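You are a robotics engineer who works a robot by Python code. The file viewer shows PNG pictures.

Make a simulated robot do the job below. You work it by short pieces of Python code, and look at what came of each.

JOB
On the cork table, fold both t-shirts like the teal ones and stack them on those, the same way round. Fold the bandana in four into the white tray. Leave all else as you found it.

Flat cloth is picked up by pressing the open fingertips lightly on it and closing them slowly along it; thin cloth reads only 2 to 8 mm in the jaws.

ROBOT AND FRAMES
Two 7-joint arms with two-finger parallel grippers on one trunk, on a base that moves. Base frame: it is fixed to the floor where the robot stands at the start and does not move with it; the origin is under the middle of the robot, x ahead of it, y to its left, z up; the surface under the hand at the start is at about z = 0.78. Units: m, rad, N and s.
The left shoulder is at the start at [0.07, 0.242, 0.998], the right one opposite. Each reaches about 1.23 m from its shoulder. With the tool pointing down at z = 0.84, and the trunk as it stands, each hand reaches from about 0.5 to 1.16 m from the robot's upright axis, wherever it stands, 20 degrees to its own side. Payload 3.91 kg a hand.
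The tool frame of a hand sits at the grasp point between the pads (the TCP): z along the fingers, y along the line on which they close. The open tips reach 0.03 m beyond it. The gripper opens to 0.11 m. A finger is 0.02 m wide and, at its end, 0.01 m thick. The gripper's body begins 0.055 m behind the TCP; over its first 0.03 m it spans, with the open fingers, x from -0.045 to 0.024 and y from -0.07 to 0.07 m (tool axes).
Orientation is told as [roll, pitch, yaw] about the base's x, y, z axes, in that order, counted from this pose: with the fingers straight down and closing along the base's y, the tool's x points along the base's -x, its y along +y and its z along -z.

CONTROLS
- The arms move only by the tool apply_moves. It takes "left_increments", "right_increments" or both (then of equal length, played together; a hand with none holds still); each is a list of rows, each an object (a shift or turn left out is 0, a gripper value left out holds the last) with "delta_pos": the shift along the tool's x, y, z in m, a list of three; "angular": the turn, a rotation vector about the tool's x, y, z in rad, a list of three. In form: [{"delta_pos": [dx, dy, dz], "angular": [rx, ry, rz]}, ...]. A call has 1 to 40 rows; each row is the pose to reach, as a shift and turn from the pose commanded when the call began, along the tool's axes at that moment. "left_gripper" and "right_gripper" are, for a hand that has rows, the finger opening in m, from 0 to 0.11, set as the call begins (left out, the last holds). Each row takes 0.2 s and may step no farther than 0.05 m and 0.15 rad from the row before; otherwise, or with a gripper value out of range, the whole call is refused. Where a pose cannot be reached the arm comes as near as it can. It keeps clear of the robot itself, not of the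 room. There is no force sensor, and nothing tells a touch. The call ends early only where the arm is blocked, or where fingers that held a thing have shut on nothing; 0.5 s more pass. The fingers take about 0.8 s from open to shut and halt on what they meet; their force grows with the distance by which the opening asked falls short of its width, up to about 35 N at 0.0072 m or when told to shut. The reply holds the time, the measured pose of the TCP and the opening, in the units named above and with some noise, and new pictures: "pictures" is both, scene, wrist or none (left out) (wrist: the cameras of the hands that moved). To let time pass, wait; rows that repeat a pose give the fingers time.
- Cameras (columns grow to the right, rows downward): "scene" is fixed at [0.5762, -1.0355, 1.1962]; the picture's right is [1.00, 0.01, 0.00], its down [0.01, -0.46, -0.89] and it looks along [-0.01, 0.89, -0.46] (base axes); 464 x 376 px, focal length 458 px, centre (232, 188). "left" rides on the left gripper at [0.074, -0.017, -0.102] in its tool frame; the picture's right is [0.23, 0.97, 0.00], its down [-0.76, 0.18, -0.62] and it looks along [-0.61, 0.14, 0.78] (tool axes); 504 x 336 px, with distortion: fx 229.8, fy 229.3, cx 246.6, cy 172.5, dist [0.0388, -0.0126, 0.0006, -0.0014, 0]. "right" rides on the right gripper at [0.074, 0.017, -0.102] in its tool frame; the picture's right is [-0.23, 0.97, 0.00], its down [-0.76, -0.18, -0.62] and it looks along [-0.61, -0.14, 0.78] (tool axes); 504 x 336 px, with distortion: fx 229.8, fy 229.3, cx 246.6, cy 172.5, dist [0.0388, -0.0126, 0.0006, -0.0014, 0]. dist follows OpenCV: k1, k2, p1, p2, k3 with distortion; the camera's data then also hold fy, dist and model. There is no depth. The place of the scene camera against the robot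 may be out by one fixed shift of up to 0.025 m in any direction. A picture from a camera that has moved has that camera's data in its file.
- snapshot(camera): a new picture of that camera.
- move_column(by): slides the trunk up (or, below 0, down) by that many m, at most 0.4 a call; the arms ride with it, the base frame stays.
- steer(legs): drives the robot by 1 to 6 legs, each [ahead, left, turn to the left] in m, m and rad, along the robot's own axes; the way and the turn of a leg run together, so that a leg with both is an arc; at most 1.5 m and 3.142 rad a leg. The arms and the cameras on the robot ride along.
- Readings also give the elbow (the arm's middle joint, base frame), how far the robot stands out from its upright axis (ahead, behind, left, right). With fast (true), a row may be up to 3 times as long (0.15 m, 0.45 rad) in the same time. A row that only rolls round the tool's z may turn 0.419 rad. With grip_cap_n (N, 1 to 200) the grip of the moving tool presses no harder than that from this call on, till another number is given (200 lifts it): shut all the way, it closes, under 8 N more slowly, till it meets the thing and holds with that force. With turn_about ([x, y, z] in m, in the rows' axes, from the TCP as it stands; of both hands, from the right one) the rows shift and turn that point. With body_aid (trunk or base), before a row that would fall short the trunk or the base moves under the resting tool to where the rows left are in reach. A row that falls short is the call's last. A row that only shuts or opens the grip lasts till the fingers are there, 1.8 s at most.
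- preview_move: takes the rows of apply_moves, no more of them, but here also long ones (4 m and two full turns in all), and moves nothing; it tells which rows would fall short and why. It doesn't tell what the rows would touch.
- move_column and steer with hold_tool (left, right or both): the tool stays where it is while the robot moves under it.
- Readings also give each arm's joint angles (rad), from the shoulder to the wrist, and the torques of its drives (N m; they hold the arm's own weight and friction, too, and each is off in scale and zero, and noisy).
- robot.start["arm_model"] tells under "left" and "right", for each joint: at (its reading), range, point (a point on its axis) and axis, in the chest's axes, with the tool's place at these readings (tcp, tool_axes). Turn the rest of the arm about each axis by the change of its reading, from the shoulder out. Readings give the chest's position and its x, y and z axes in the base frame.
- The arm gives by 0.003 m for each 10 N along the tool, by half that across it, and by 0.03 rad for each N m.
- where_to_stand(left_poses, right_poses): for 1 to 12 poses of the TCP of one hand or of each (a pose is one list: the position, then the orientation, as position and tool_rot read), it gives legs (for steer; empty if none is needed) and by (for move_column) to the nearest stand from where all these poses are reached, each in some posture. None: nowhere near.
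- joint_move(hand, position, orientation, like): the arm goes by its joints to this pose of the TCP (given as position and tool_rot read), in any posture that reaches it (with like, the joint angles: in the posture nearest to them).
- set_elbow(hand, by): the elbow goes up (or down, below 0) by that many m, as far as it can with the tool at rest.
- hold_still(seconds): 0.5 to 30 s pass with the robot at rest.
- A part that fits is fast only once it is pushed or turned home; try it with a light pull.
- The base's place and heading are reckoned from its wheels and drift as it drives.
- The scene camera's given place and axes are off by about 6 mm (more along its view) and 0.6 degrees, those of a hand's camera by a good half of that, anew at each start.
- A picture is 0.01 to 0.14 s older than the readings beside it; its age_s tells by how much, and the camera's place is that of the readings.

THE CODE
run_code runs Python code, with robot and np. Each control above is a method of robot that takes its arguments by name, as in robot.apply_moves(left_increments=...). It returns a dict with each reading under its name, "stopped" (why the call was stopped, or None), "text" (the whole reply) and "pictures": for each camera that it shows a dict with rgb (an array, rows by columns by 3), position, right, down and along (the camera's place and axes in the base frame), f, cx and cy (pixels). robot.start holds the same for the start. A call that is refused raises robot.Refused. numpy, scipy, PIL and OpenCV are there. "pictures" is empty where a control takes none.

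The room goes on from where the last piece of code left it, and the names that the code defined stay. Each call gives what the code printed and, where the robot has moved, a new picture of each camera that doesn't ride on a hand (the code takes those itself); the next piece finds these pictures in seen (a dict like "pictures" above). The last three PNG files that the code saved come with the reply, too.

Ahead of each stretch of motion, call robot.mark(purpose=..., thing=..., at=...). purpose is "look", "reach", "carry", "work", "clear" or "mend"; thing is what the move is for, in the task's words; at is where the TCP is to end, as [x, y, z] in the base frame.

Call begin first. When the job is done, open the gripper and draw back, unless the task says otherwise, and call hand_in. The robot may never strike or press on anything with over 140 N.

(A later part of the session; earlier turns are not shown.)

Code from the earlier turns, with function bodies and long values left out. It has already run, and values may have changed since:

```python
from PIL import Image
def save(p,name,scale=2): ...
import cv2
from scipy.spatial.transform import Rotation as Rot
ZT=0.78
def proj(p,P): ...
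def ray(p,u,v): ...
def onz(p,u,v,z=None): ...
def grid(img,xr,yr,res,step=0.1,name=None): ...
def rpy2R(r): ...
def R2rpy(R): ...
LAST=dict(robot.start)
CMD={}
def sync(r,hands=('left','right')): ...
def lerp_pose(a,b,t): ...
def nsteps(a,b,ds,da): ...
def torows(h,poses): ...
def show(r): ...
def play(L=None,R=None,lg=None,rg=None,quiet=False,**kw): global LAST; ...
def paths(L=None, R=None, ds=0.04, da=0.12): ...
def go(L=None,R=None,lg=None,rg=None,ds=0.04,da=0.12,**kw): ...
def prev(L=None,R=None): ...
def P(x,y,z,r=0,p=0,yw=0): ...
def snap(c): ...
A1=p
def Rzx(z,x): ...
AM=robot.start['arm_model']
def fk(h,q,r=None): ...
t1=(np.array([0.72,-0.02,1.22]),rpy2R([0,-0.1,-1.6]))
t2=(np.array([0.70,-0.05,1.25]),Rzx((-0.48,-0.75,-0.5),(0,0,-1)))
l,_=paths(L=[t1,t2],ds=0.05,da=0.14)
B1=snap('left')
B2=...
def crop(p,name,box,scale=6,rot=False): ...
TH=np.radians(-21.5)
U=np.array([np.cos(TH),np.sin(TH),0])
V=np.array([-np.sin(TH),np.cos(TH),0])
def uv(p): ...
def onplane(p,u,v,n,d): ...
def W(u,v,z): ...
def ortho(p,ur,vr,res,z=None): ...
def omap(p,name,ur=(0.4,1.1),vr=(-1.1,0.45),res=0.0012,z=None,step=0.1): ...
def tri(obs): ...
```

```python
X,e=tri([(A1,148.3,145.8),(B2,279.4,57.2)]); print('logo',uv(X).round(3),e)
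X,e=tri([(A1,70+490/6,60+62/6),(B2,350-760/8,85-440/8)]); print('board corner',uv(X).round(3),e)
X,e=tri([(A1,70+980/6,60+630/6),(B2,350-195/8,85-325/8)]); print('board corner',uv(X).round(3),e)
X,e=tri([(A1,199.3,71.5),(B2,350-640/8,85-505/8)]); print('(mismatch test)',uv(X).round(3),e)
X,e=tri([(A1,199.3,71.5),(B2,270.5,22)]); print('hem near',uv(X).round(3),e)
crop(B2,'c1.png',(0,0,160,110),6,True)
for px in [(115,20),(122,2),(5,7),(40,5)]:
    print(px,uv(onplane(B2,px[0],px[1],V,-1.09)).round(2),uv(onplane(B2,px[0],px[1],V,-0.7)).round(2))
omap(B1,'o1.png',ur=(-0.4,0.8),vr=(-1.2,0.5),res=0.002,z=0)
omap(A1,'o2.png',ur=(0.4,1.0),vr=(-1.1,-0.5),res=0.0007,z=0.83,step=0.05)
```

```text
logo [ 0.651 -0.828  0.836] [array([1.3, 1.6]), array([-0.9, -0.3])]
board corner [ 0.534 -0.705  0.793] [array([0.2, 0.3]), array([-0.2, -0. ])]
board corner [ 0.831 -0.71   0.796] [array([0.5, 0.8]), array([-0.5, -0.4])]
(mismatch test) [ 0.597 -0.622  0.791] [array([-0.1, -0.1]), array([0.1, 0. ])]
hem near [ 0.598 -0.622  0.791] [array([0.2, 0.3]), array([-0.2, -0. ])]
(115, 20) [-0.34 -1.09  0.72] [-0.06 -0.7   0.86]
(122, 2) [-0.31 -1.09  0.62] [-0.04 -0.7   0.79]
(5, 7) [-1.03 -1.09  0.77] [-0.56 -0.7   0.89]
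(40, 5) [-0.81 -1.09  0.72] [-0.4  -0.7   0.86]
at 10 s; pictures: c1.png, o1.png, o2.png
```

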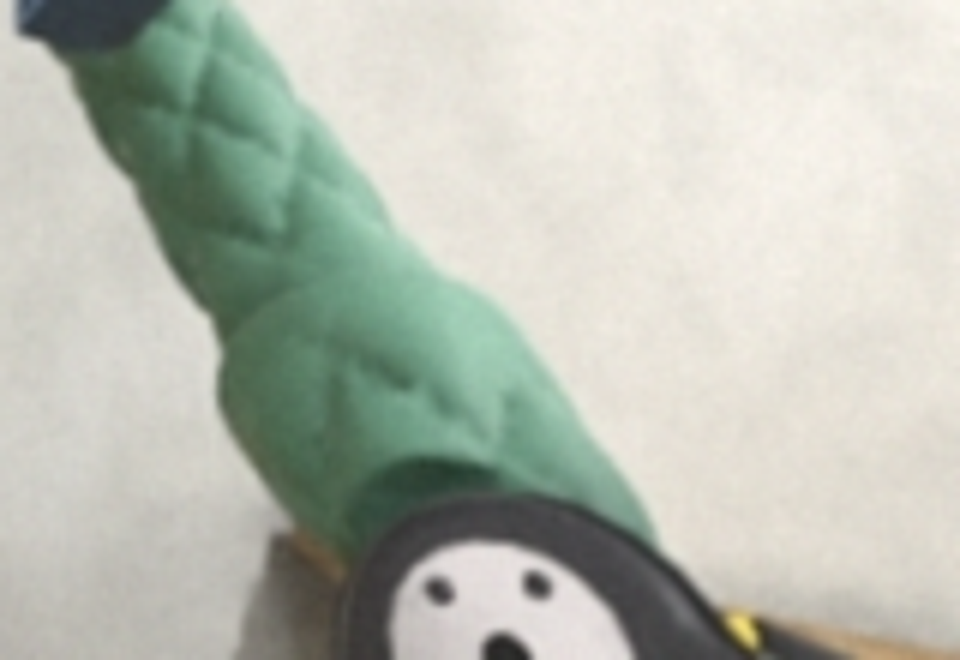

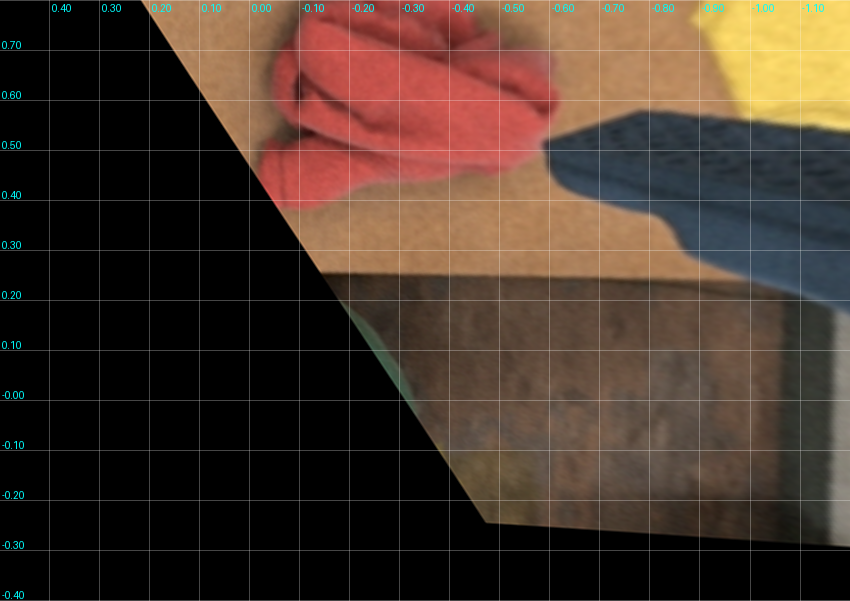

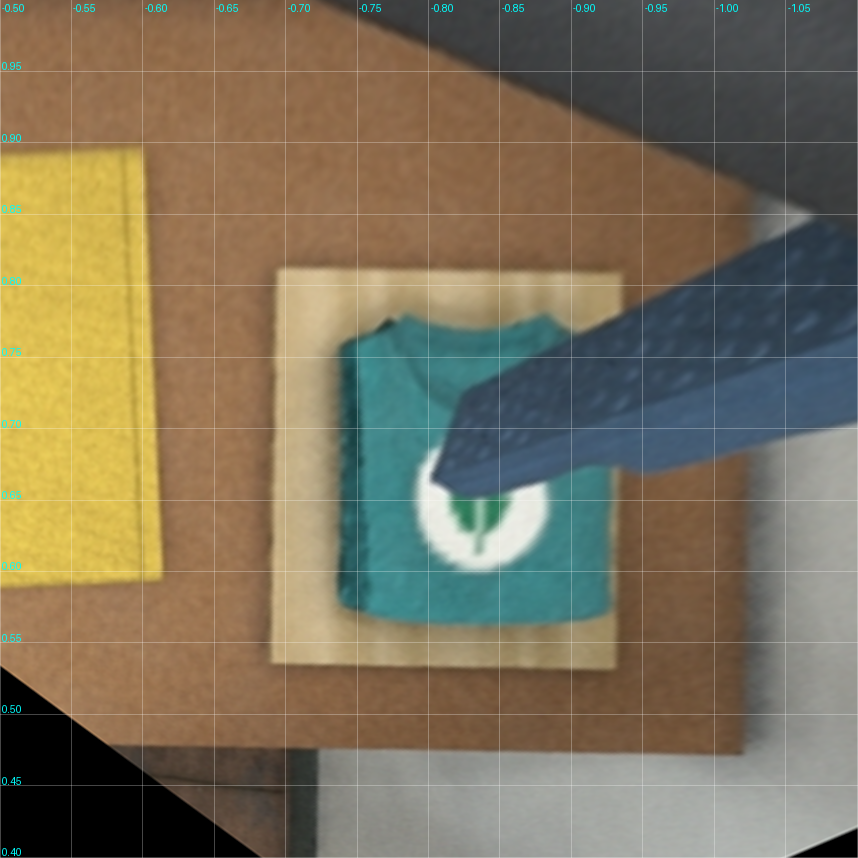

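```python
def T(u,v,z,yaw=0,tu=0,tv=0):
    # table-frame pose; yaw deg rel. to table; tu/tv: fingers lean toward +u/+v (deg)
    R=rpy2R([0,0,TH+np.radians(yaw)])
    w=-np.radians(tu)*V+np.radians(tv)*U
    return (W(u,v,z),Rot.from_rotvec(w).as_matrix()@R)
print(T(0,0,0,0,20,0)[1][:,2]@U, T(0,0,0,0,0,20)[1][:,2]@V)
def show(r):
    print('t',r.get('clock'),'stopped',r['stopped'])
    for h in ('left','right'):
        if h+'_position' in r: print(' ',h,'uvz',uv(np.array(r[h+'_position'])).round(4),'cmd',uv(CMD[h][0]).round(4),'open',r[h+'_opening'],'elbow',uv(np.array(r[h+'_elbow'])).round(2),'q',np.round(r[h+'_joint angles'],2))
Lw=[(W(0.69,0.24,1.16),lerp_pose(CMD['left'],T(0,0,0,-61),0.4)[1]),T(0.75,0.30,1.07,-61)]
Rw=[T(0.63,-0.45,1.13,-20),T(0.75,-0.10,1.07,0)]
l,r_=paths(Lw,Rw,ds=0.045,da=0.13); prev(l,r_)
robot.mark(purpose='reach',thing='yellow t-shirt',at=list(Rw[-1][0]))
play(l,r_,lg=0.05,rg=0.05)
C1=snap('right'); C2=snap('left')
omap(C1,'o1.png',ur=(0.4,1.1),vr=(-0.6,0.45),res=0.001)
omap(C2,'o2.png',ur=(0.4,1.1),vr=(-0.6,0.45),res=0.001)
```

```text
0.34202014332566866 0.34202014332566866
every row is in reach
t 13.5 stopped None
  left uvz [0.7496 0.301  1.0699] cmd [0.75 0.3  1.07] open 0.0497 elbow [0.35 0.6  1.17] q [ 1.92  0.42 -1.56  1.51  1.87 -1.74 -0.33]
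  right uvz [ 0.7493 -0.0991  1.0712] cmd [ 0.75 -0.1   1.07] open 0.0504 elbow [ 0.44 -0.49  1.36] q [-0.32  2.35  0.46  1.94 -0.88  1.33 -2.17]
at 14 s; pictures: scene, o1.png, o2.png
```

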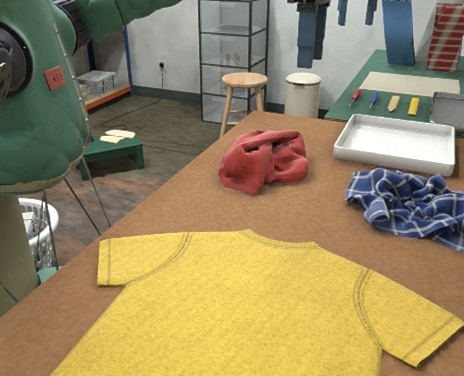

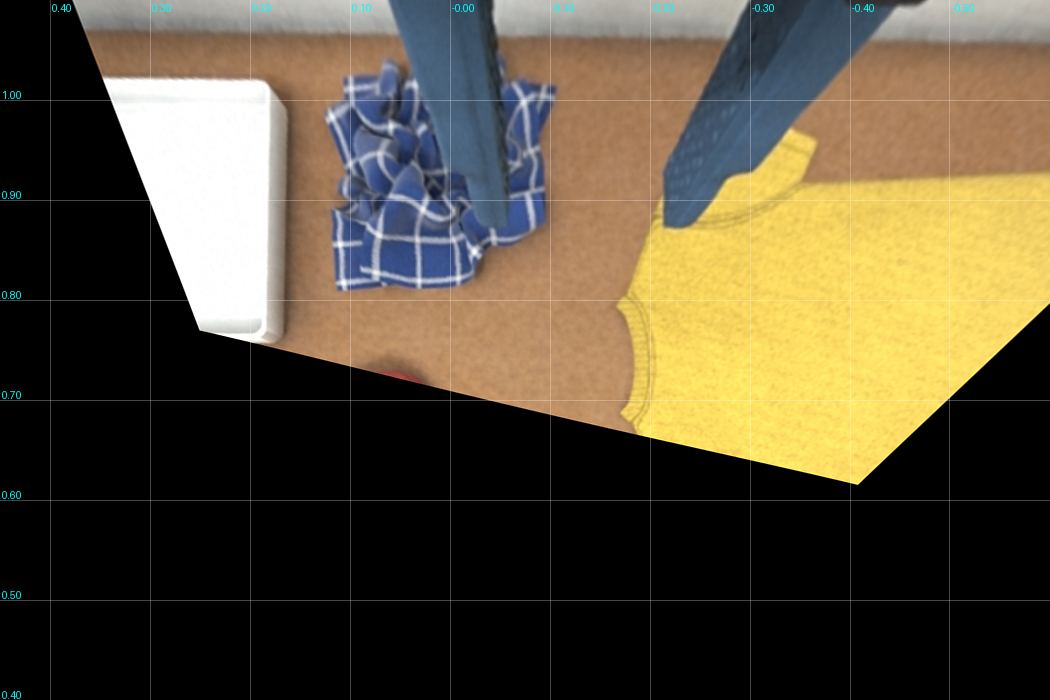

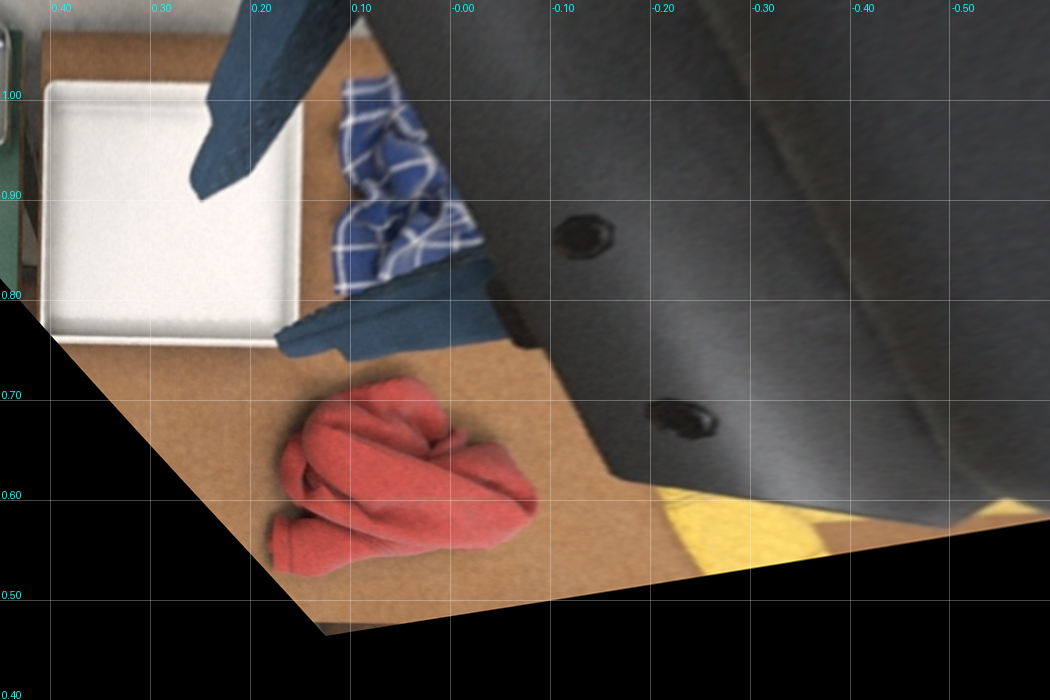

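```python
from scipy.optimize import least_squares
def ik(h,pose,q0,ez=None,r=None,wq=0.01):
    lo,hi=np.array(AM[h]['range']).T
    def f(q):
        pts,R=fk(h,q,r)
        e=[*(pts[-1]-pose[0])*10,*Rot.from_matrix(R@pose[1].T).as_rotvec()*2,*(wq*(q-q0))]
        if ez is not None: e.append((pts[3][2]-ez)*1)
        return e
    s=least_squares(f,np.clip(q0,lo+1e-3,hi-1e-3),bounds=(lo,hi))
    return s.x,fk(h,s.x,r)[0],np.linalg.norm(s.fun[:6])
def drive(u,v,hd,**kw):
    global LAST
    x,y,a=LAST['robot x, y, heading']
    d=W(u,v,0)[:2]-np.array([x,y]); th=TH+np.radians(hd)-a
    c,s=np.cos(-a-th/2),np.sin(-a-th/2)
    k=np.sinc(th/2/np.pi)
    leg=[float((c*d[0]-s*d[1])/k),float((s*d[0]+c*d[1])/k),float(th)]
    print('leg',leg)
    r=robot.steer(legs=[leg],**kw); LAST=r; sync(r); show(r)
    x,y,a=r['robot x, y, heading']; print('base',uv(np.array([x,y,0])).round(3),np.degrees(a-TH),r['stands out'])
    if r['stopped']: print(r['text'])
    return r
robot.mark(purpose='reach',thing='yellow t-shirt',at=list(W(0.61,-0.63,1.07)))
r=drive(0.0,-0.18,-8)
q=np.array(LAST['right_joint angles']); qf=q.copy(); qf[4]+=np.pi; qf[5]*=-1; qf[6]+=np.pi
for ez in (1.05,1.15,1.25):
    qq,pts,e=ik('right',T(0.85,-0.62,1.0,90),qf,ez); print(qq.round(2),uv(pts[3]).round(2),e)
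D1=snap('right'); D2=snap('left')
omap(D1,'o1.png',ur=(0.4,1.1),vr=(-1.1,-0.05),res=0.001)
omap(D2,'o2.png',ur=(0.4,1.1),vr=(-1.1,-0.05),res=0.001)
```

```text
leg [-0.021582290664809635, -0.1834387285791609, -0.5098721293383273]
t 15.8 stopped None
  left uvz [ 0.7992 -0.2985  1.0698] cmd [ 0.7992 -0.2985  1.0698] open 0.0497 elbow [0.6  0.16 1.17] q [ 1.92  0.42 -1.56  1.51  1.87 -1.74 -0.33]
  right uvz [ 0.5996 -0.645   1.0707] cmd [ 0.5996 -0.645   1.0707] open 0.0504 elbow [ 0.13 -0.83  1.36] q [-0.32  2.35  0.46  1.94 -0.88  1.33 -2.17]
base [-0.001 -0.186  0.   ] -8.293805346802808 [0.87, 0.27, 0.51, 0.72]
[-1.15  2.44  1.25  1.35  1.89 -1.6  -1.11] [ 0.39 -0.81  1.16] 0.003893188284945738
[-1.15  2.44  1.25  1.35  1.89 -1.6  -1.11] [ 0.39 -0.81  1.16] 0.0005471599186223896
[-0.94  2.54  0.86  1.35  2.14 -1.41 -1.2 ] [ 0.38 -0.77  1.25] 0.0001485231147564911
at 16 s; pictures: scene, o1.png, o2.png
```

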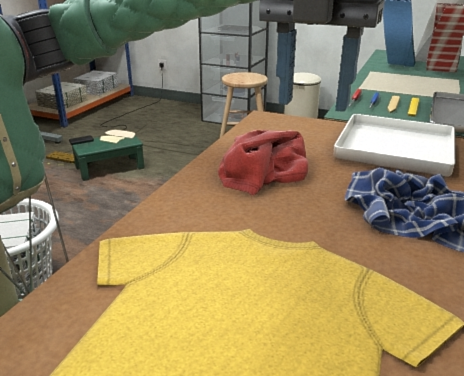

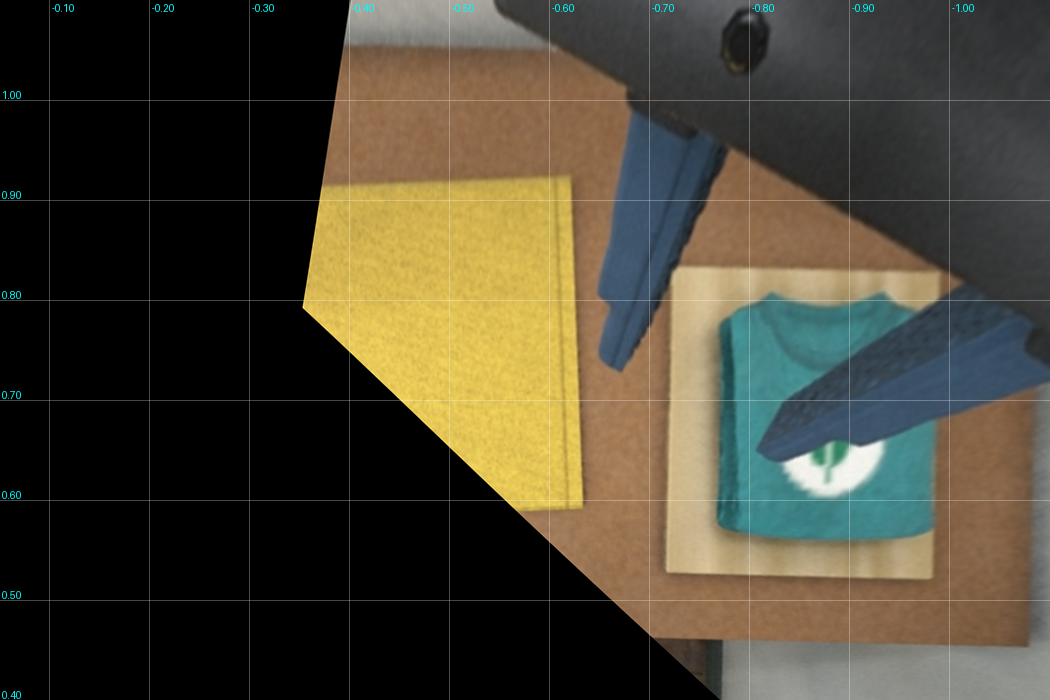

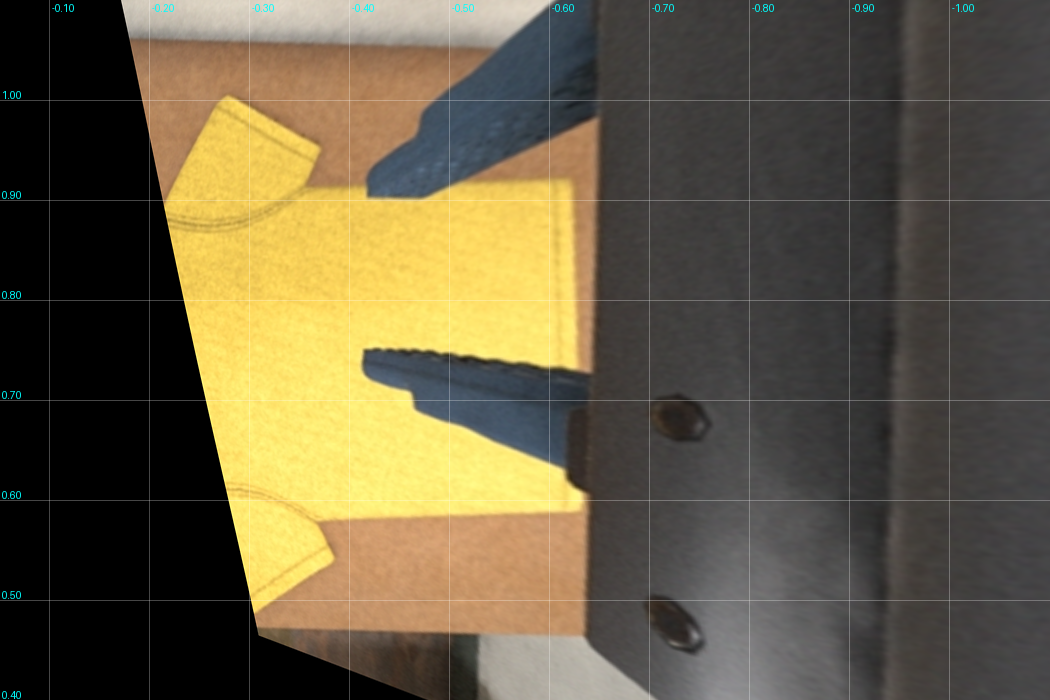

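```python
def jpath(h,qa,qb,n=10,dv=0):
    for t in np.linspace(0,1,n+1):
        q=qa+(qb-qa)*t; pts,R=fk(h,q)
        o=np.array([0,dv,0])
        print(round(t,2),'elb',(uv(pts[3])+o).round(2),'wr',(uv(pts[5])+o).round(2),'tcp',(uv(pts[7])+o).round(2))
q=np.array(LAST['right_joint angles'])
qn=np.array([1.8,0.7,-1.7,1.5,1.7,-1.6,-1.0])
for tg in [T(0.80,-0.72,0.98,90),T(0.62,-0.72,0.98,90)]:
    qq,pts,e=ik('right',tg,qn,1.10); print(qq.round(2),uv(pts[3]).round(2),e)
    jpath('right',q,qq,dv=0.1)
```

```text
[ 1.86  0.89 -1.69  1.43  1.74 -1.7  -1.17] [ 0.33 -0.88  1.1 ] 1.2091606389883448e-05
0.0 elb [ 0.13 -0.73  1.36] wr [ 0.59 -0.54  1.27] tcp [ 0.59 -0.54  1.08]
0.1 elb [ 0.04 -0.77  1.32] wr [ 0.53 -0.68  1.29] tcp [ 0.6  -0.6   1.13]
0.2 elb [-0.03 -0.81  1.25] wr [ 0.47 -0.79  1.28] tcp [ 0.61 -0.69  1.18]
0.3 elb [-0.06 -0.84  1.17] wr [ 0.43 -0.87  1.23] tcp [ 0.61 -0.81  1.21]
0.4 elb [-0.06 -0.86  1.09] wr [ 0.43 -0.92  1.16] tcp [ 0.62 -0.91  1.18]
0.5 elb [-0.03 -0.87  1.02] wr [ 0.47 -0.94  1.1 ] tcp [ 0.65 -0.98  1.11]
0.6 elb [ 0.04 -0.88  0.97] wr [ 0.53 -0.92  1.05] tcp [ 0.7  -0.98  1.02]
0.7 elb [ 0.12 -0.87  0.96] wr [ 0.61 -0.87  1.04] tcp [ 0.77 -0.92  0.95]
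0.8 elb [ 0.2  -0.85  0.97] wr [ 0.69 -0.79  1.06] tcp [ 0.81 -0.82  0.91]
0.9 elb [ 0.27 -0.82  1.02] wr [ 0.76 -0.71  1.1 ] tcp [ 0.82 -0.71  0.92]
1.0 elb [ 0.33 -0.78  1.1 ] wr [ 0.8  -0.62  1.17] tcp [ 0.8  -0.62  0.98]
[ 2.05  1.18 -1.82  1.88  1.8  -1.7  -1.02] [ 0.18 -0.95  1.1 ] 2.7981910069543934e-05
0.0 elb [ 0.13 -0.73  1.36] wr [ 0.59 -0.54  1.27] tcp [ 0.59 -0.54  1.08]
0.1 elb [ 0.04 -0.76  1.33] wr [ 0.52 -0.65  1.29] tcp [ 0.59 -0.58  1.12]
0.2 elb [-0.04 -0.79  1.28] wr [ 0.46 -0.74  1.28] tcp [ 0.58 -0.64  1.18]
0.3 elb [-0.09 -0.82  1.21] wr [ 0.41 -0.81  1.25] tcp [ 0.58 -0.73  1.21]
0.4 elb [-0.1  -0.84  1.14] wr [ 0.4  -0.85  1.19] tcp [ 0.58 -0.82  1.21]
0.5 elb [-0.09 -0.86  1.07] wr [ 0.41 -0.86  1.15] tcp [ 0.6  -0.88  1.16]
0.6 elb [-0.04 -0.87  1.02] wr [ 0.45 -0.84  1.11] tcp [ 0.63 -0.89  1.09]
0.7 elb [ 0.01 -0.88  1.  ] wr [ 0.5 -0.8  1.1] tcp [ 0.67 -0.85  1.01]
0.8 elb [ 0.08 -0.87  1.01] wr [ 0.55 -0.75  1.1 ] tcp [ 0.68 -0.77  0.97]
0.9 elb [ 0.14 -0.86  1.04] wr [ 0.59 -0.68  1.13] tcp [ 0.67 -0.68  0.96]
1.0 elb [ 0.18 -0.85  1.1 ] wr [ 0.62 -0.62  1.17] tcp [ 0.62 -0.62  0.98]
at 16 s; pictures: none, as the robot has not moved
```

```python
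def jmove(h,pose,like):
    global LAST
    r=robot.joint_move(hand=h,position=[float(x) for x in pose[0]],orientation=[float(x) for x in R2rpy(pose[1])],like=[float(x) for x in like])
    LAST=r; sync(r,[h])
    if not r['stopped']: CMD[h]=pose
    else: print(r['text'])
    show(r); return r
tg=T(0.61,-0.68,0.98,92)
robot.mark(purpose='reach',thing='yellow t-shirt',at=list(tg[0]))
r=drive(-0.02,-0.085,-8.3)
qq,pts,e=ik('right',tg,qn,1.12); print(qq.round(2),uv(pts[3]).round(2),e)
jpath('right',np.array(LAST['right_joint angles']),qq,n=6)
```

```text
leg [-0.03378920983718911, 0.0973202426458311, -0.00010811709431024497]
t 17.6 stopped None
  left uvz [ 0.781  -0.196   1.0689] cmd [ 0.781  -0.196   1.0689] open 0.0497 elbow [0.59 0.26 1.17] q [ 1.92  0.42 -1.56  1.51  1.87 -1.74 -0.33]
  right uvz [ 0.5808 -0.5425  1.0701] cmd [ 0.5808 -0.5425  1.0701] open 0.0504 elbow [ 0.11 -0.72  1.36] q [-0.32  2.35  0.46  1.94 -0.88  1.34 -2.17]
base [-0.02  -0.081  0.   ] -8.637580023881302 [0.87, 0.27, 0.51, 0.72]
[ 2.19  1.19 -2.02  1.79  1.81 -1.65 -1.2 ] [ 0.14 -0.84  1.12] 4.437056219362238e-05
0.0 elb [ 0.12 -0.72  1.36] wr [ 0.57 -0.54  1.27] tcp [ 0.57 -0.54  1.08]
0.17 elb [-0.04 -0.78  1.3 ] wr [ 0.46 -0.73  1.29] tcp [ 0.56 -0.64  1.16]
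0.33 elb [-0.12 -0.82  1.18] wr [ 0.38 -0.85  1.23] tcp [ 0.55 -0.79  1.21]
0.5 elb [-0.11 -0.85  1.07] wr [ 0.38 -0.89  1.13] tcp [ 0.57 -0.92  1.15]
0.67 elb [-0.03 -0.87  1.01] wr [ 0.46 -0.85  1.08] tcp [ 0.63 -0.91  1.02]
0.83 elb [ 0.07 -0.87  1.02] wr [ 0.56 -0.77  1.1 ] tcp [ 0.67 -0.78  0.95]
1.0 elb [ 0.14 -0.84  1.12] wr [ 0.61 -0.68  1.17] tcp [ 0.61 -0.68  0.98]
at 18 s; pictures: scene
```

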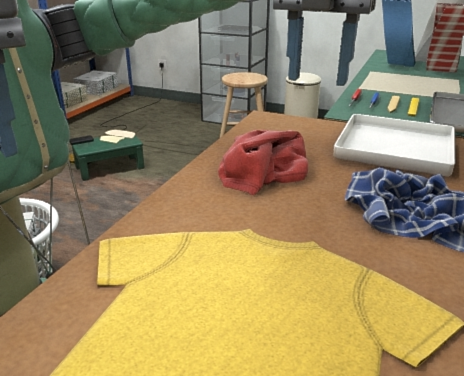

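```python
tg=T(0.60,-0.64,0.99,92)
qq,pts,e=ik('right',tg,qn,1.12); print(qq.round(2))
try:
    jmove('right',tg,qq)
    E1=snap('right'); save(E1,'r.png')
    omap(E1,'o1.png',ur=(0.4,1.1),vr=(-0.8,-0.05),res=0.001)
except robot.Refused as e: print('refused',e)
```

```text
[ 2.17  1.18 -1.96  1.85  1.83 -1.67 -1.12]
t 28.1 stopped None
  left uvz [ 0.7804 -0.1956  1.0691] cmd [ 0.781  -0.196   1.0689] open 0.0497 elbow [0.59 0.27 1.17] q [ 1.92  0.43 -1.56  1.51  1.87 -1.74 -0.33]
  right uvz [ 0.6    -0.6402  0.9904] cmd [ 0.6  -0.64  0.99] open 0.0504 elbow [ 0.14 -0.85  1.1 ] q [ 2.09  1.2  -1.84  1.87  1.8  -1.72 -1.09]
at 28 s; pictures: scene, r.png, o1.png
```

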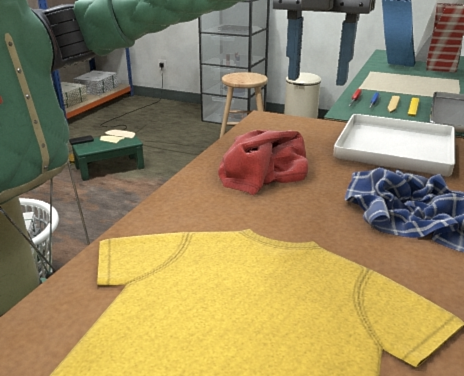

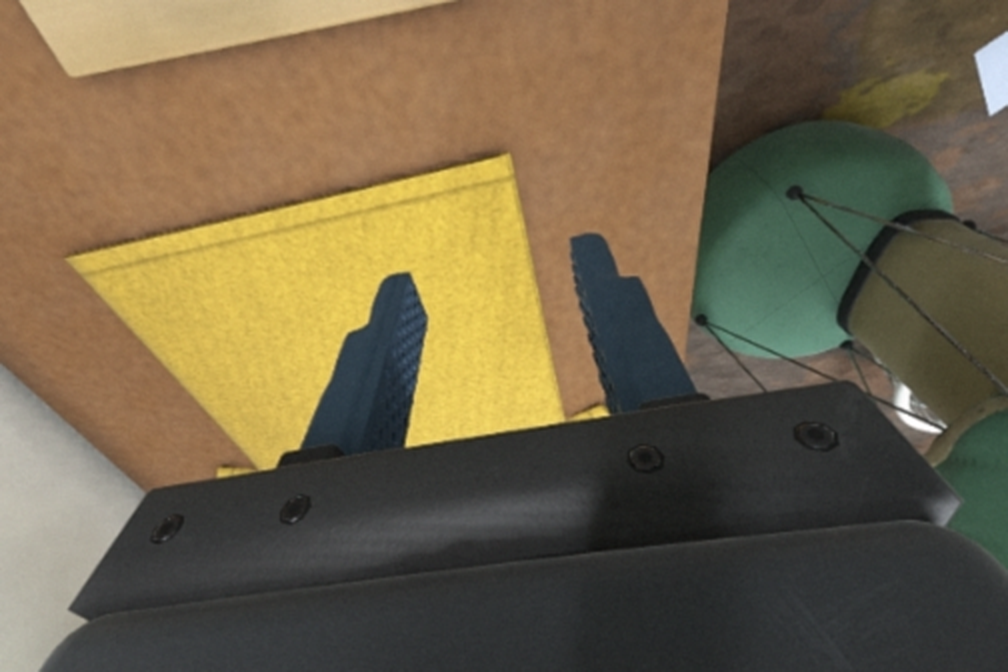

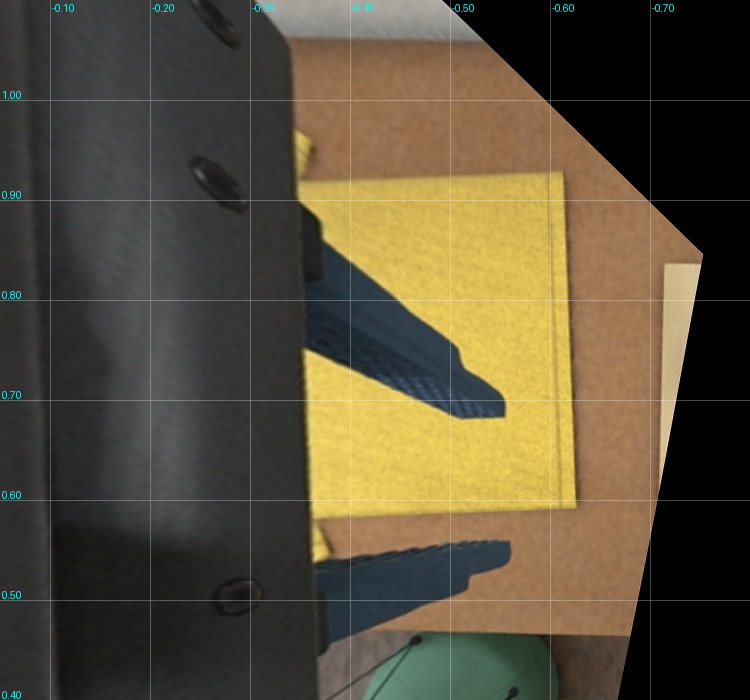

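```python
Lw=[T(0.51,-0.27,0.90,-88)]; Rw=[T(0.60,-0.615,0.88,92)]
robot.mark(purpose='reach',thing='yellow t-shirt near sleeve and hem corner',at=list(Lw[0][0]))
l,r_=paths(Lw,Rw); prev(l,r_); play(l,r_)
F1=snap('right'); F2=snap('left')
save(F2,'l.png')
omap(F1,'o1.png',ur=(0.45,0.8),vr=(-0.75,-0.35),res=0.0005,step=0.02,z=0.785)
omap(F2,'o2.png',ur=(0.4,0.75),vr=(-0.55,-0.15),res=0.0005,step=0.02,z=0.785)
```

```text
every row is in reach
t 31.0 stopped None
  left uvz [ 0.5084 -0.2692  0.9015] cmd [ 0.51 -0.27  0.9 ] open 0.0497 elbow [0.61 0.22 1.13] q [ 1.83  0.35 -1.61  2.08  1.79 -1.49  0.32]
  right uvz [ 0.6008 -0.6158  0.8801] cmd [ 0.6   -0.615  0.88 ] open 0.0504 elbow [ 0.15 -0.85  1.08] q [ 1.99  1.2  -1.92  1.95  1.72 -1.55 -1.04]
at 31 s; pictures: scene, l.png, o1.png, o2.png
```

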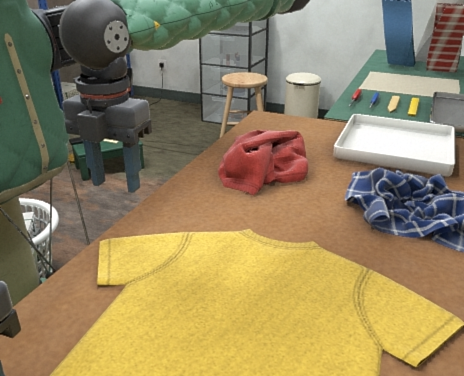

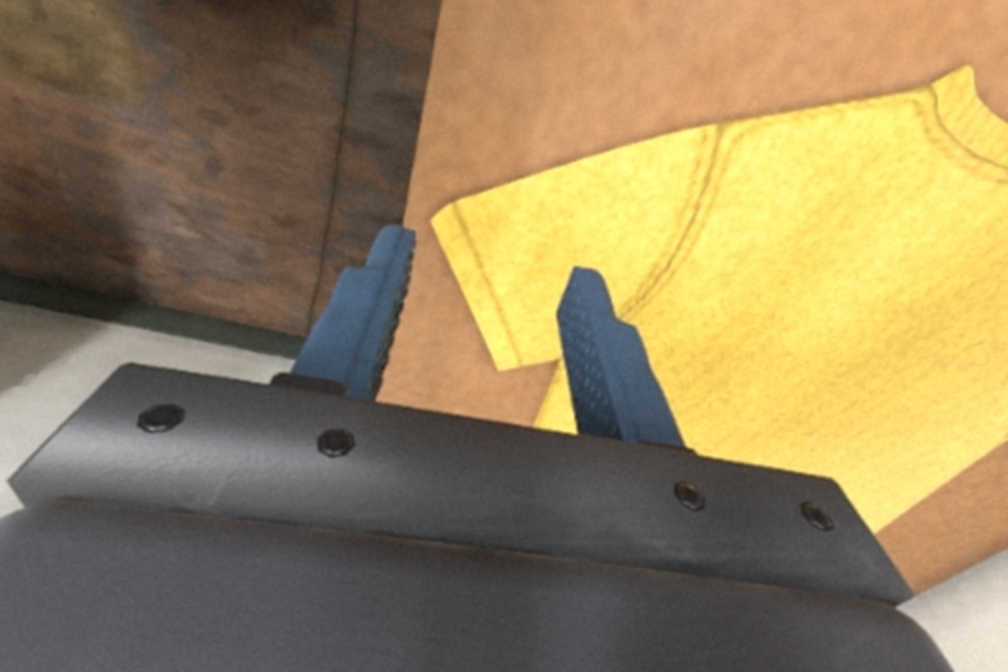

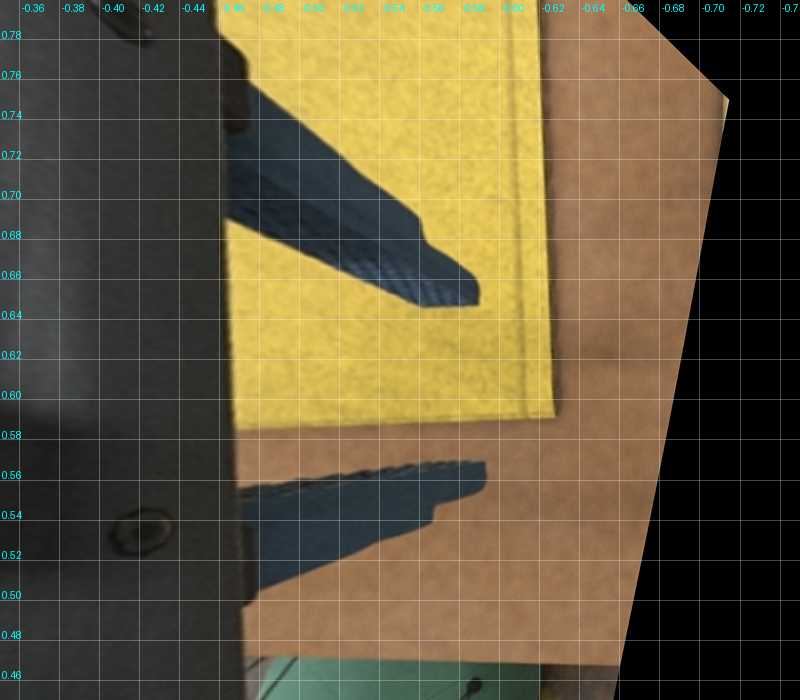

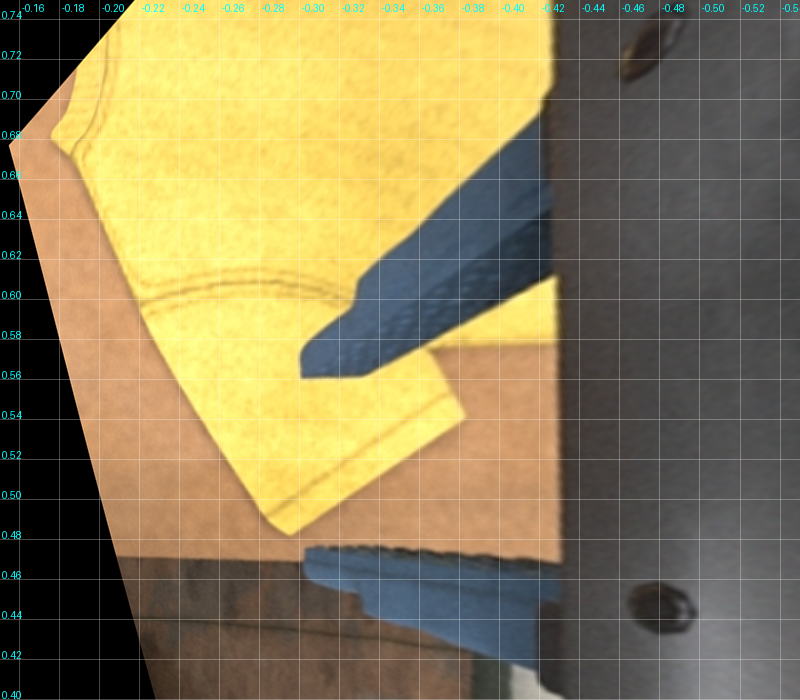

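```python
def sweep(p1,p2,ur,vr,zs,res=0.001,sh=4):
    out=[]
    for z in zs:
        a=ortho(p1,ur,vr,res,z).astype(np.float32).mean(2); b=ortho(p2,ur,vr,res,z).astype(np.float32).mean(2)
        f=lambda x: cv2.GaussianBlur(x,(0,0),1.0)-cv2.GaussianBlur(x,(0,0),6)
        a=f(a); b=f(b)
        m=cv2.matchTemplate(a,b[sh:-sh,sh:-sh],cv2.TM_CCOEFF_NORMED)
        i,j=np.unravel_index(m.argmax(),m.shape)
        out.append((round(z,3),round(float(m[sh,sh]),2),round(float(m.max()),2),i-sh,j-sh))
    for o in out: print(o)
zs=np.arange(0.772,0.797,0.002)
print('cork'); sweep(E1,F1,(0.48,0.66),(-0.675,-0.635),zs)
print('cloth'); sweep(E1,F1,(0.68,0.86),(-0.64,-0.57),zs)
```

```text
cork
(np.float64(0.772), 0.11, 0.12, np.int64(-1), np.int64(1))
(np.float64(0.774), 0.11, 0.12, np.int64(-1), np.int64(0))
(np.float64(0.776), 0.11, 0.13, np.int64(-1), np.int64(0))
(np.float64(0.778), 0.12, 0.13, np.int64(-1), np.int64(0))
(np.float64(0.78), 0.12, 0.13, np.int64(-1), np.int64(0))
(np.float64(0.782), 0.12, 0.13, np.int64(-1), np.int64(0))
(np.float64(0.784), 0.12, 0.13, np.int64(-1), np.int64(-1))
(np.float64(0.786), 0.11, 0.13, np.int64(-1), np.int64(-1))
(np.float64(0.788), 0.11, 0.12, np.int64(-1), np.int64(-1))
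(np.float64(0.79), 0.1, 0.12, np.int64(-1), np.int64(-1))
(np.float64(0.792), 0.1, 0.12, np.int64(-1), np.int64(-1))
(np.float64(0.794), 0.1, 0.12, np.int64(-1), np.int64(-1))
(np.float64(0.796), 0.1, 0.12, np.int64(-1), np.int64(-1))
cloth
(np.float64(0.772), 0.78, 0.91, np.int64(2), np.int64(1))
(np.float64(0.774), 0.79, 0.91, np.int64(2), np.int64(1))
(np.float64(0.776), 0.81, 0.91, np.int64(2), np.int64(1))
(np.float64(0.778), 0.83, 0.9, np.int64(1), np.int64(1))
(np.float64(0.78), 0.83, 0.89, np.int64(1), np.int64(1))
(np.float64(0.782), 0.83, 0.87, np.int64(0), np.int64(1))
(np.float64(0.784), 0.81, 0.84, np.int64(0), np.int64(1))
(np.float64(0.786), 0.79, 0.81, np.int64(-1), np.int64(1))
(np.float64(0.788), 0.77, 0.79, np.int64(-2), np.int64(0))
(np.float64(0.79), 0.75, 0.77, np.int64(-3), np.int64(0))
(np.float64(0.792), 0.73, 0.76, np.int64(-3), np.int64(0))
(np.float64(0.794), 0.71, 0.74, np.int64(-4), np.int64(0))
(np.float64(0.796), 0.69, 0.72, np.int64(-4), np.int64(0))
at 31 s; pictures: none, as the robot has not moved
```

```python
def Tt(u,v,z,yaw=0,tu=0,tv=0):
    p,R=T(u,v,z,yaw,tu,tv); return (p-0.03*R[:,2],R)
def tip(h,r=None):
    r=r or LAST; return uv(np.array(r[h+'_position'])+0.03*rpy2R(r[h+'_tool_rot'])[:,2])
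def jac(h,r):
    q=np.array(r[h+'_joint angles']); p0=fk(h,q,r)[0][-1]
    return np.array([(fk(h,q+1e-4*np.eye(7)[i],r)[0][-1]-p0)/1e-4 for i in range(7)])
def force(h,r,r0):
    J=jac(h,r); dt=np.array(r[h+'_joint torques'])-np.array(r0[h+'_joint torques'])
    F=-np.linalg.lstsq(J[:4],dt[:4],rcond=None)[0]
    return uv(F)
def rep(r,r0,hs=('left','right')):
    for h in hs:
        c=uv(CMD[h][0]+0.03*CMD[h][1][:,2])
        print(h,'tip',tip(h,r).round(4),'lag',((tip(h,r)-c)*1000).round(1),'F',force(h,r,r0).round(1),'open',r[h+'_opening'],np.round(r[h+'_joint torques'][:4],1))
gl=(0.504,-0.301); gr=(0.6085,-0.611)
robot.mark(purpose='reach',thing='yellow t-shirt near sleeve and hem corner',at=list(W(*gl,0.812)))
r0=go([Tt(*gl,0.81,-87.3),Tt(*gl,0.790,-87.3)],[Tt(*gr,0.81,92.7),Tt(*gr,0.790,92.7)],lg=0.045,rg=0.045,ds=[0.03,0.01],quiet=True)
rep(r0,r0)
for z in (0.785,0.782):
    r=go([Tt(*gl,z,-87.3)],[Tt(*gr,z,92.7)],quiet=True); rep(r,r0)
G1=snap('right'); G2=snap('left')
crop(G1,'r.png',(150,60,360,200),5); crop(G2,'l.png',(150,60,360,200),5)
```

```text
left tip [ 0.503  -0.3004  0.7909] lag [-1.   0.6  0.9] F [ 0.  0. -0.] open 0.0448 [40.   1.1 12.6 -3. ]
right tip [ 0.6096 -0.6116  0.79  ] lag [ 1.1 -0.6  0. ] F [ 0.  0. -0.] open 0.0444 [34.3 -9.7 17.9 -2.1]
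left tip [ 0.5031 -0.3005  0.7865] lag [-0.9  0.5  1.5] F [ 0.1  0.4 -1. ] open 0.0448 [40.3  1.1 13.4 -3. ]
right tip [ 0.6093 -0.6115  0.7853] lag [ 0.8 -0.5  0.3] F [ 0.4 -0.6 -0.2] open 0.0444 [34.1 -9.8 18.2 -1.8]
left tip [ 0.5024 -0.3006  0.7833] lag [-1.6  0.4  1.3] F [-0.  -0.1 -0.7] open 0.0448 [40.3  1.2 12.9 -3. ]
right tip [ 0.609  -0.6117  0.783 ] lag [ 0.5 -0.7  1. ] F [-1.2  0.4  4.2] open 0.0444 [31.3 -9.3 16.6 -2.4]
at 34 s; pictures: scene, r.png, l.png
```

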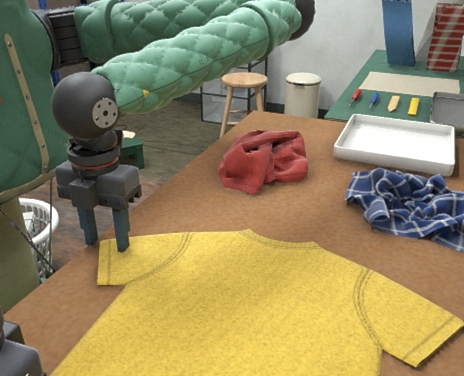

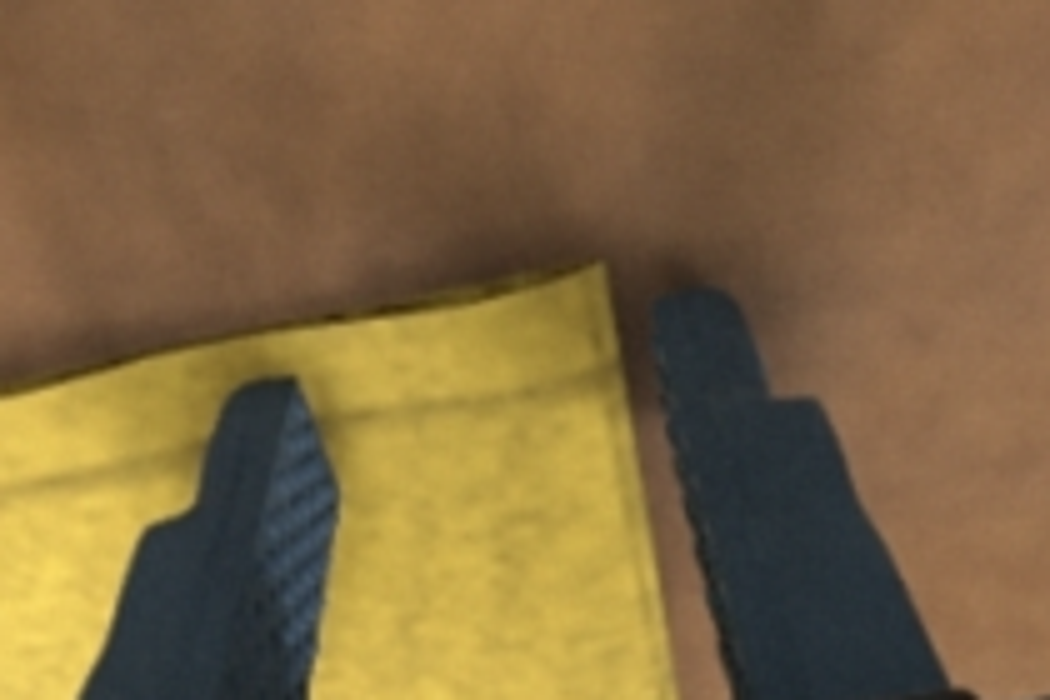

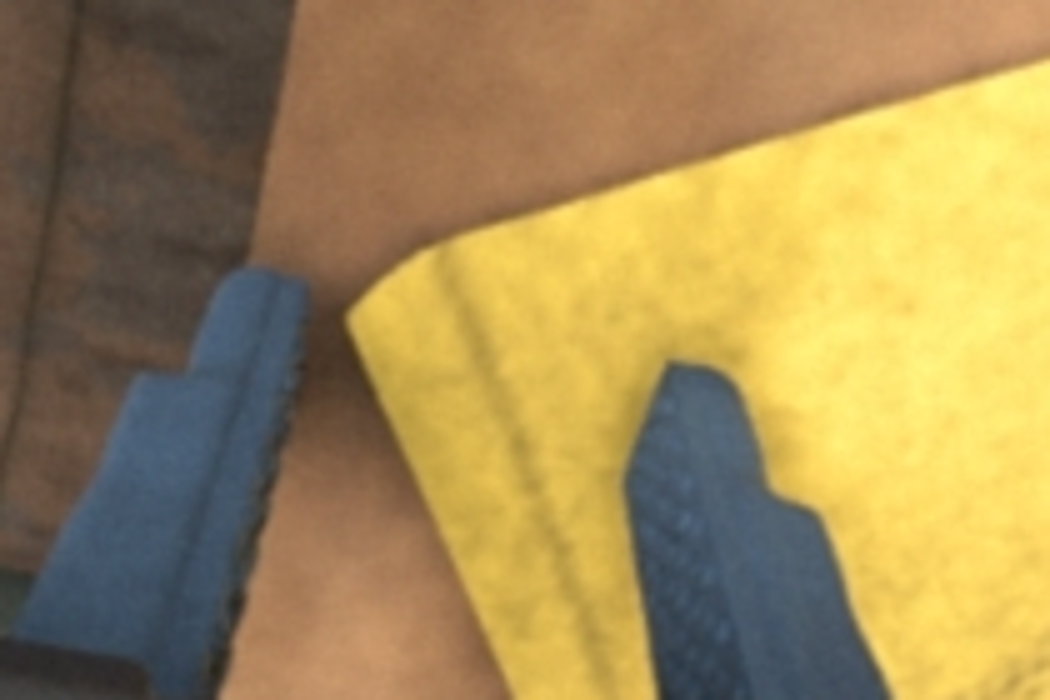

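```python
zl,zr=0.7795,0.7815
r=go([Tt(*gl,zl,-87.3)],[Tt(*gr,zr,92.7)],quiet=True); rep(r,r0)
for op in (0.03,0.016):
    s=(0.045-op)/2*0.85
    r=go([Tt(gl[0]+s,gl[1],zl,-87.3)],[Tt(gr[0]+s,gr[1],zr,92.7)],lg=op,rg=op,quiet=True); rep(r,r0)
G1=snap('right'); G2=snap('left')
crop(G1,'r.png',(150,60,360,200),5); crop(G2,'l.png',(150,60,360,200),5)
```

```text
left tip [ 0.5027 -0.3007  0.782 ] lag [-1.3  0.3  2.5] F [-0.9  0.5  3.2] open 0.0444 [38.2  1.3 11.5 -3.3]
right tip [ 0.6091 -0.6117  0.7829] lag [ 0.6 -0.7  1.4] F [-0.9  0.4  3.7] open 0.0444 [31.5 -9.3 17.  -2.4]
left tip [ 0.5084 -0.3005  0.782 ] lag [-2.   0.5  2.5] F [-1.8 -0.3  2.9] open 0.0294 [38.4  2.1 11.5 -3.6]
right tip [ 0.615  -0.6112  0.7828] lag [ 0.1 -0.2  1.3] F [-4.1 -0.4  5.2] open 0.0294 [ 31.8 -10.6  16.   -2.8]
left tip [ 0.5153 -0.3004  0.782 ] lag [-1.   0.6  2.5] F [ 0.  -0.1  2.8] open 0.0147 [38.4  1.1 11.4 -2.8]
right tip [ 0.622  -0.6111  0.7828] lag [ 1.1 -0.1  1.3] F [0.6 0.6 3.6] open 0.0147 [32.  -9.  15.8 -2. ]
at 36 s; pictures: scene, r.png, l.png
```

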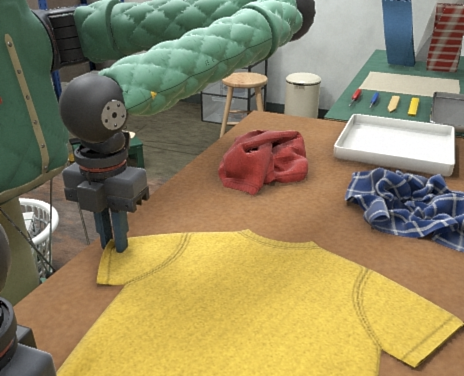

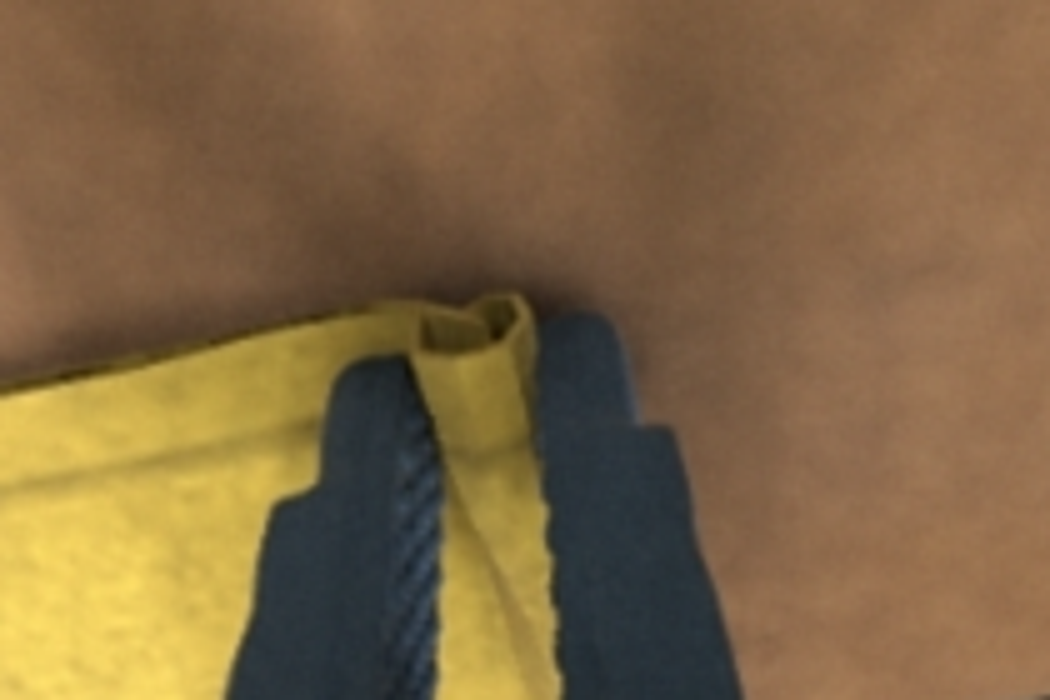

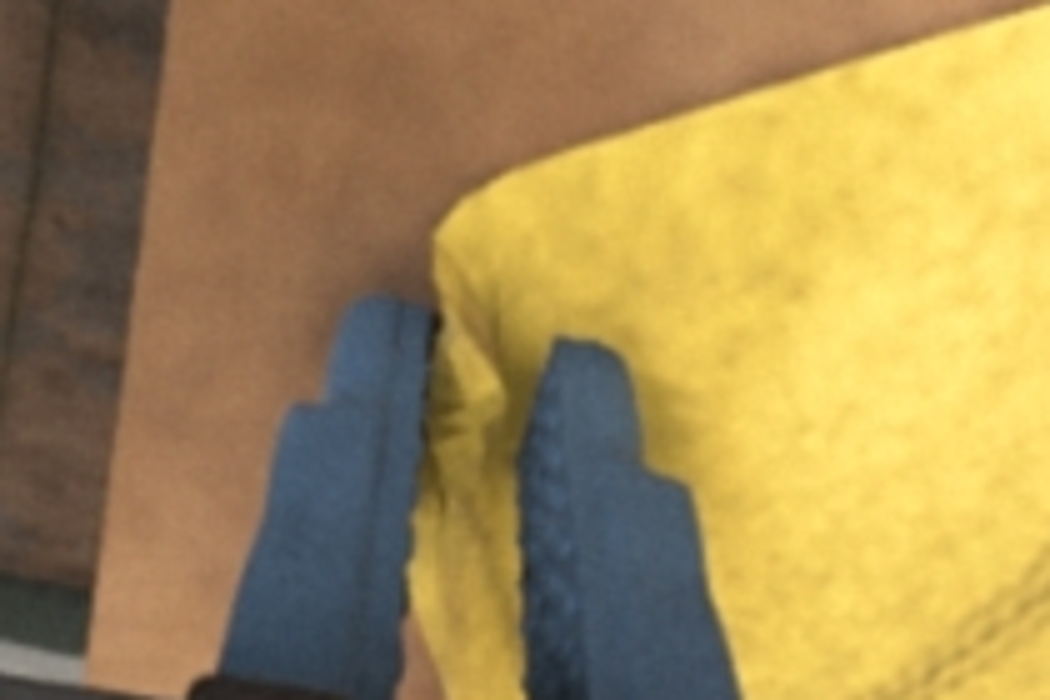

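```python
s=0.018
r=play([Tt(gl[0]+s,gl[1],zl,-87.3)]*2,[Tt(gr[0]+s,gr[1],zr,92.7)]*2,lg=0,rg=0,quiet=True); rep(r,r0)
def foldpath(p0,p1,hpk,hend,tilt,yaw,n,z0=0.782,axis='u',tilt0=0):
    p0=np.array(p0,float); p1=np.array(p1,float); out=[]
    d=(p1-p0)/np.linalg.norm(p1-p0)
    for i in range(1,n+1):
        t=i/n; ph=np.pi*t
        a=0.65*(1-np.cos(ph))/2+0.35*t
        h=hpk*np.sin(ph)+hend*a
        tl=tilt0+(tilt-tilt0)*(1-np.cos(ph))/2
        q=p0+(p1-p0)*a
        out.append(Tt(q[0],q[1],z0+h,yaw,-tl*d[0],-tl*d[1]))
    return out
Lp=foldpath((gl[0]+s,gl[1]),(0.788,-0.289),0.105,0.025,30,-87.3,16)
Rp=foldpath((gr[0]+s,gr[1]),(0.712,-0.607),0.036,0.022,30,92.7,16)
prev(Lp,Rp)
robot.mark(purpose='work',thing='yellow t-shirt: fold near side in',at=list(Lp[-1][0]))
r=play(Lp[:6],Rp[:6]); 
G1=snap('right'); G2=snap('left')
save(G1,'r.png'); save(G2,'l.png')
```

```text
left tip [ 0.5202 -0.3004  0.782 ] lag [-1.8  0.6  2.5] F [-2.   1.7  2.8] open 0.0032 [38.7  1.3 11.8 -4. ]
right tip [ 0.626  -0.6112  0.7828] lag [-0.5 -0.2  1.3] F [-3.9  0.3  4.6] open 0.0032 [ 32.2 -10.3  16.1  -3.1]
every row is in reach
t 38.9 stopped None
  left uvz [ 0.6141 -0.2951  0.9175] cmd [ 0.6151 -0.2968  0.9169] open 0.0032 elbow [0.61 0.21 1.1 ] q [ 1.78  0.33 -1.59  1.79  1.92 -1.56  0.08]
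  right uvz [ 0.6601 -0.6097  0.8524] cmd [ 0.6597 -0.6094  0.8522] open 0.0032 elbow [ 0.23 -0.82  1.09] q [ 1.92  1.05 -1.94  1.76  1.8  -1.62 -1.1 ]
at 39 s; pictures: scene, r.png, l.png
```

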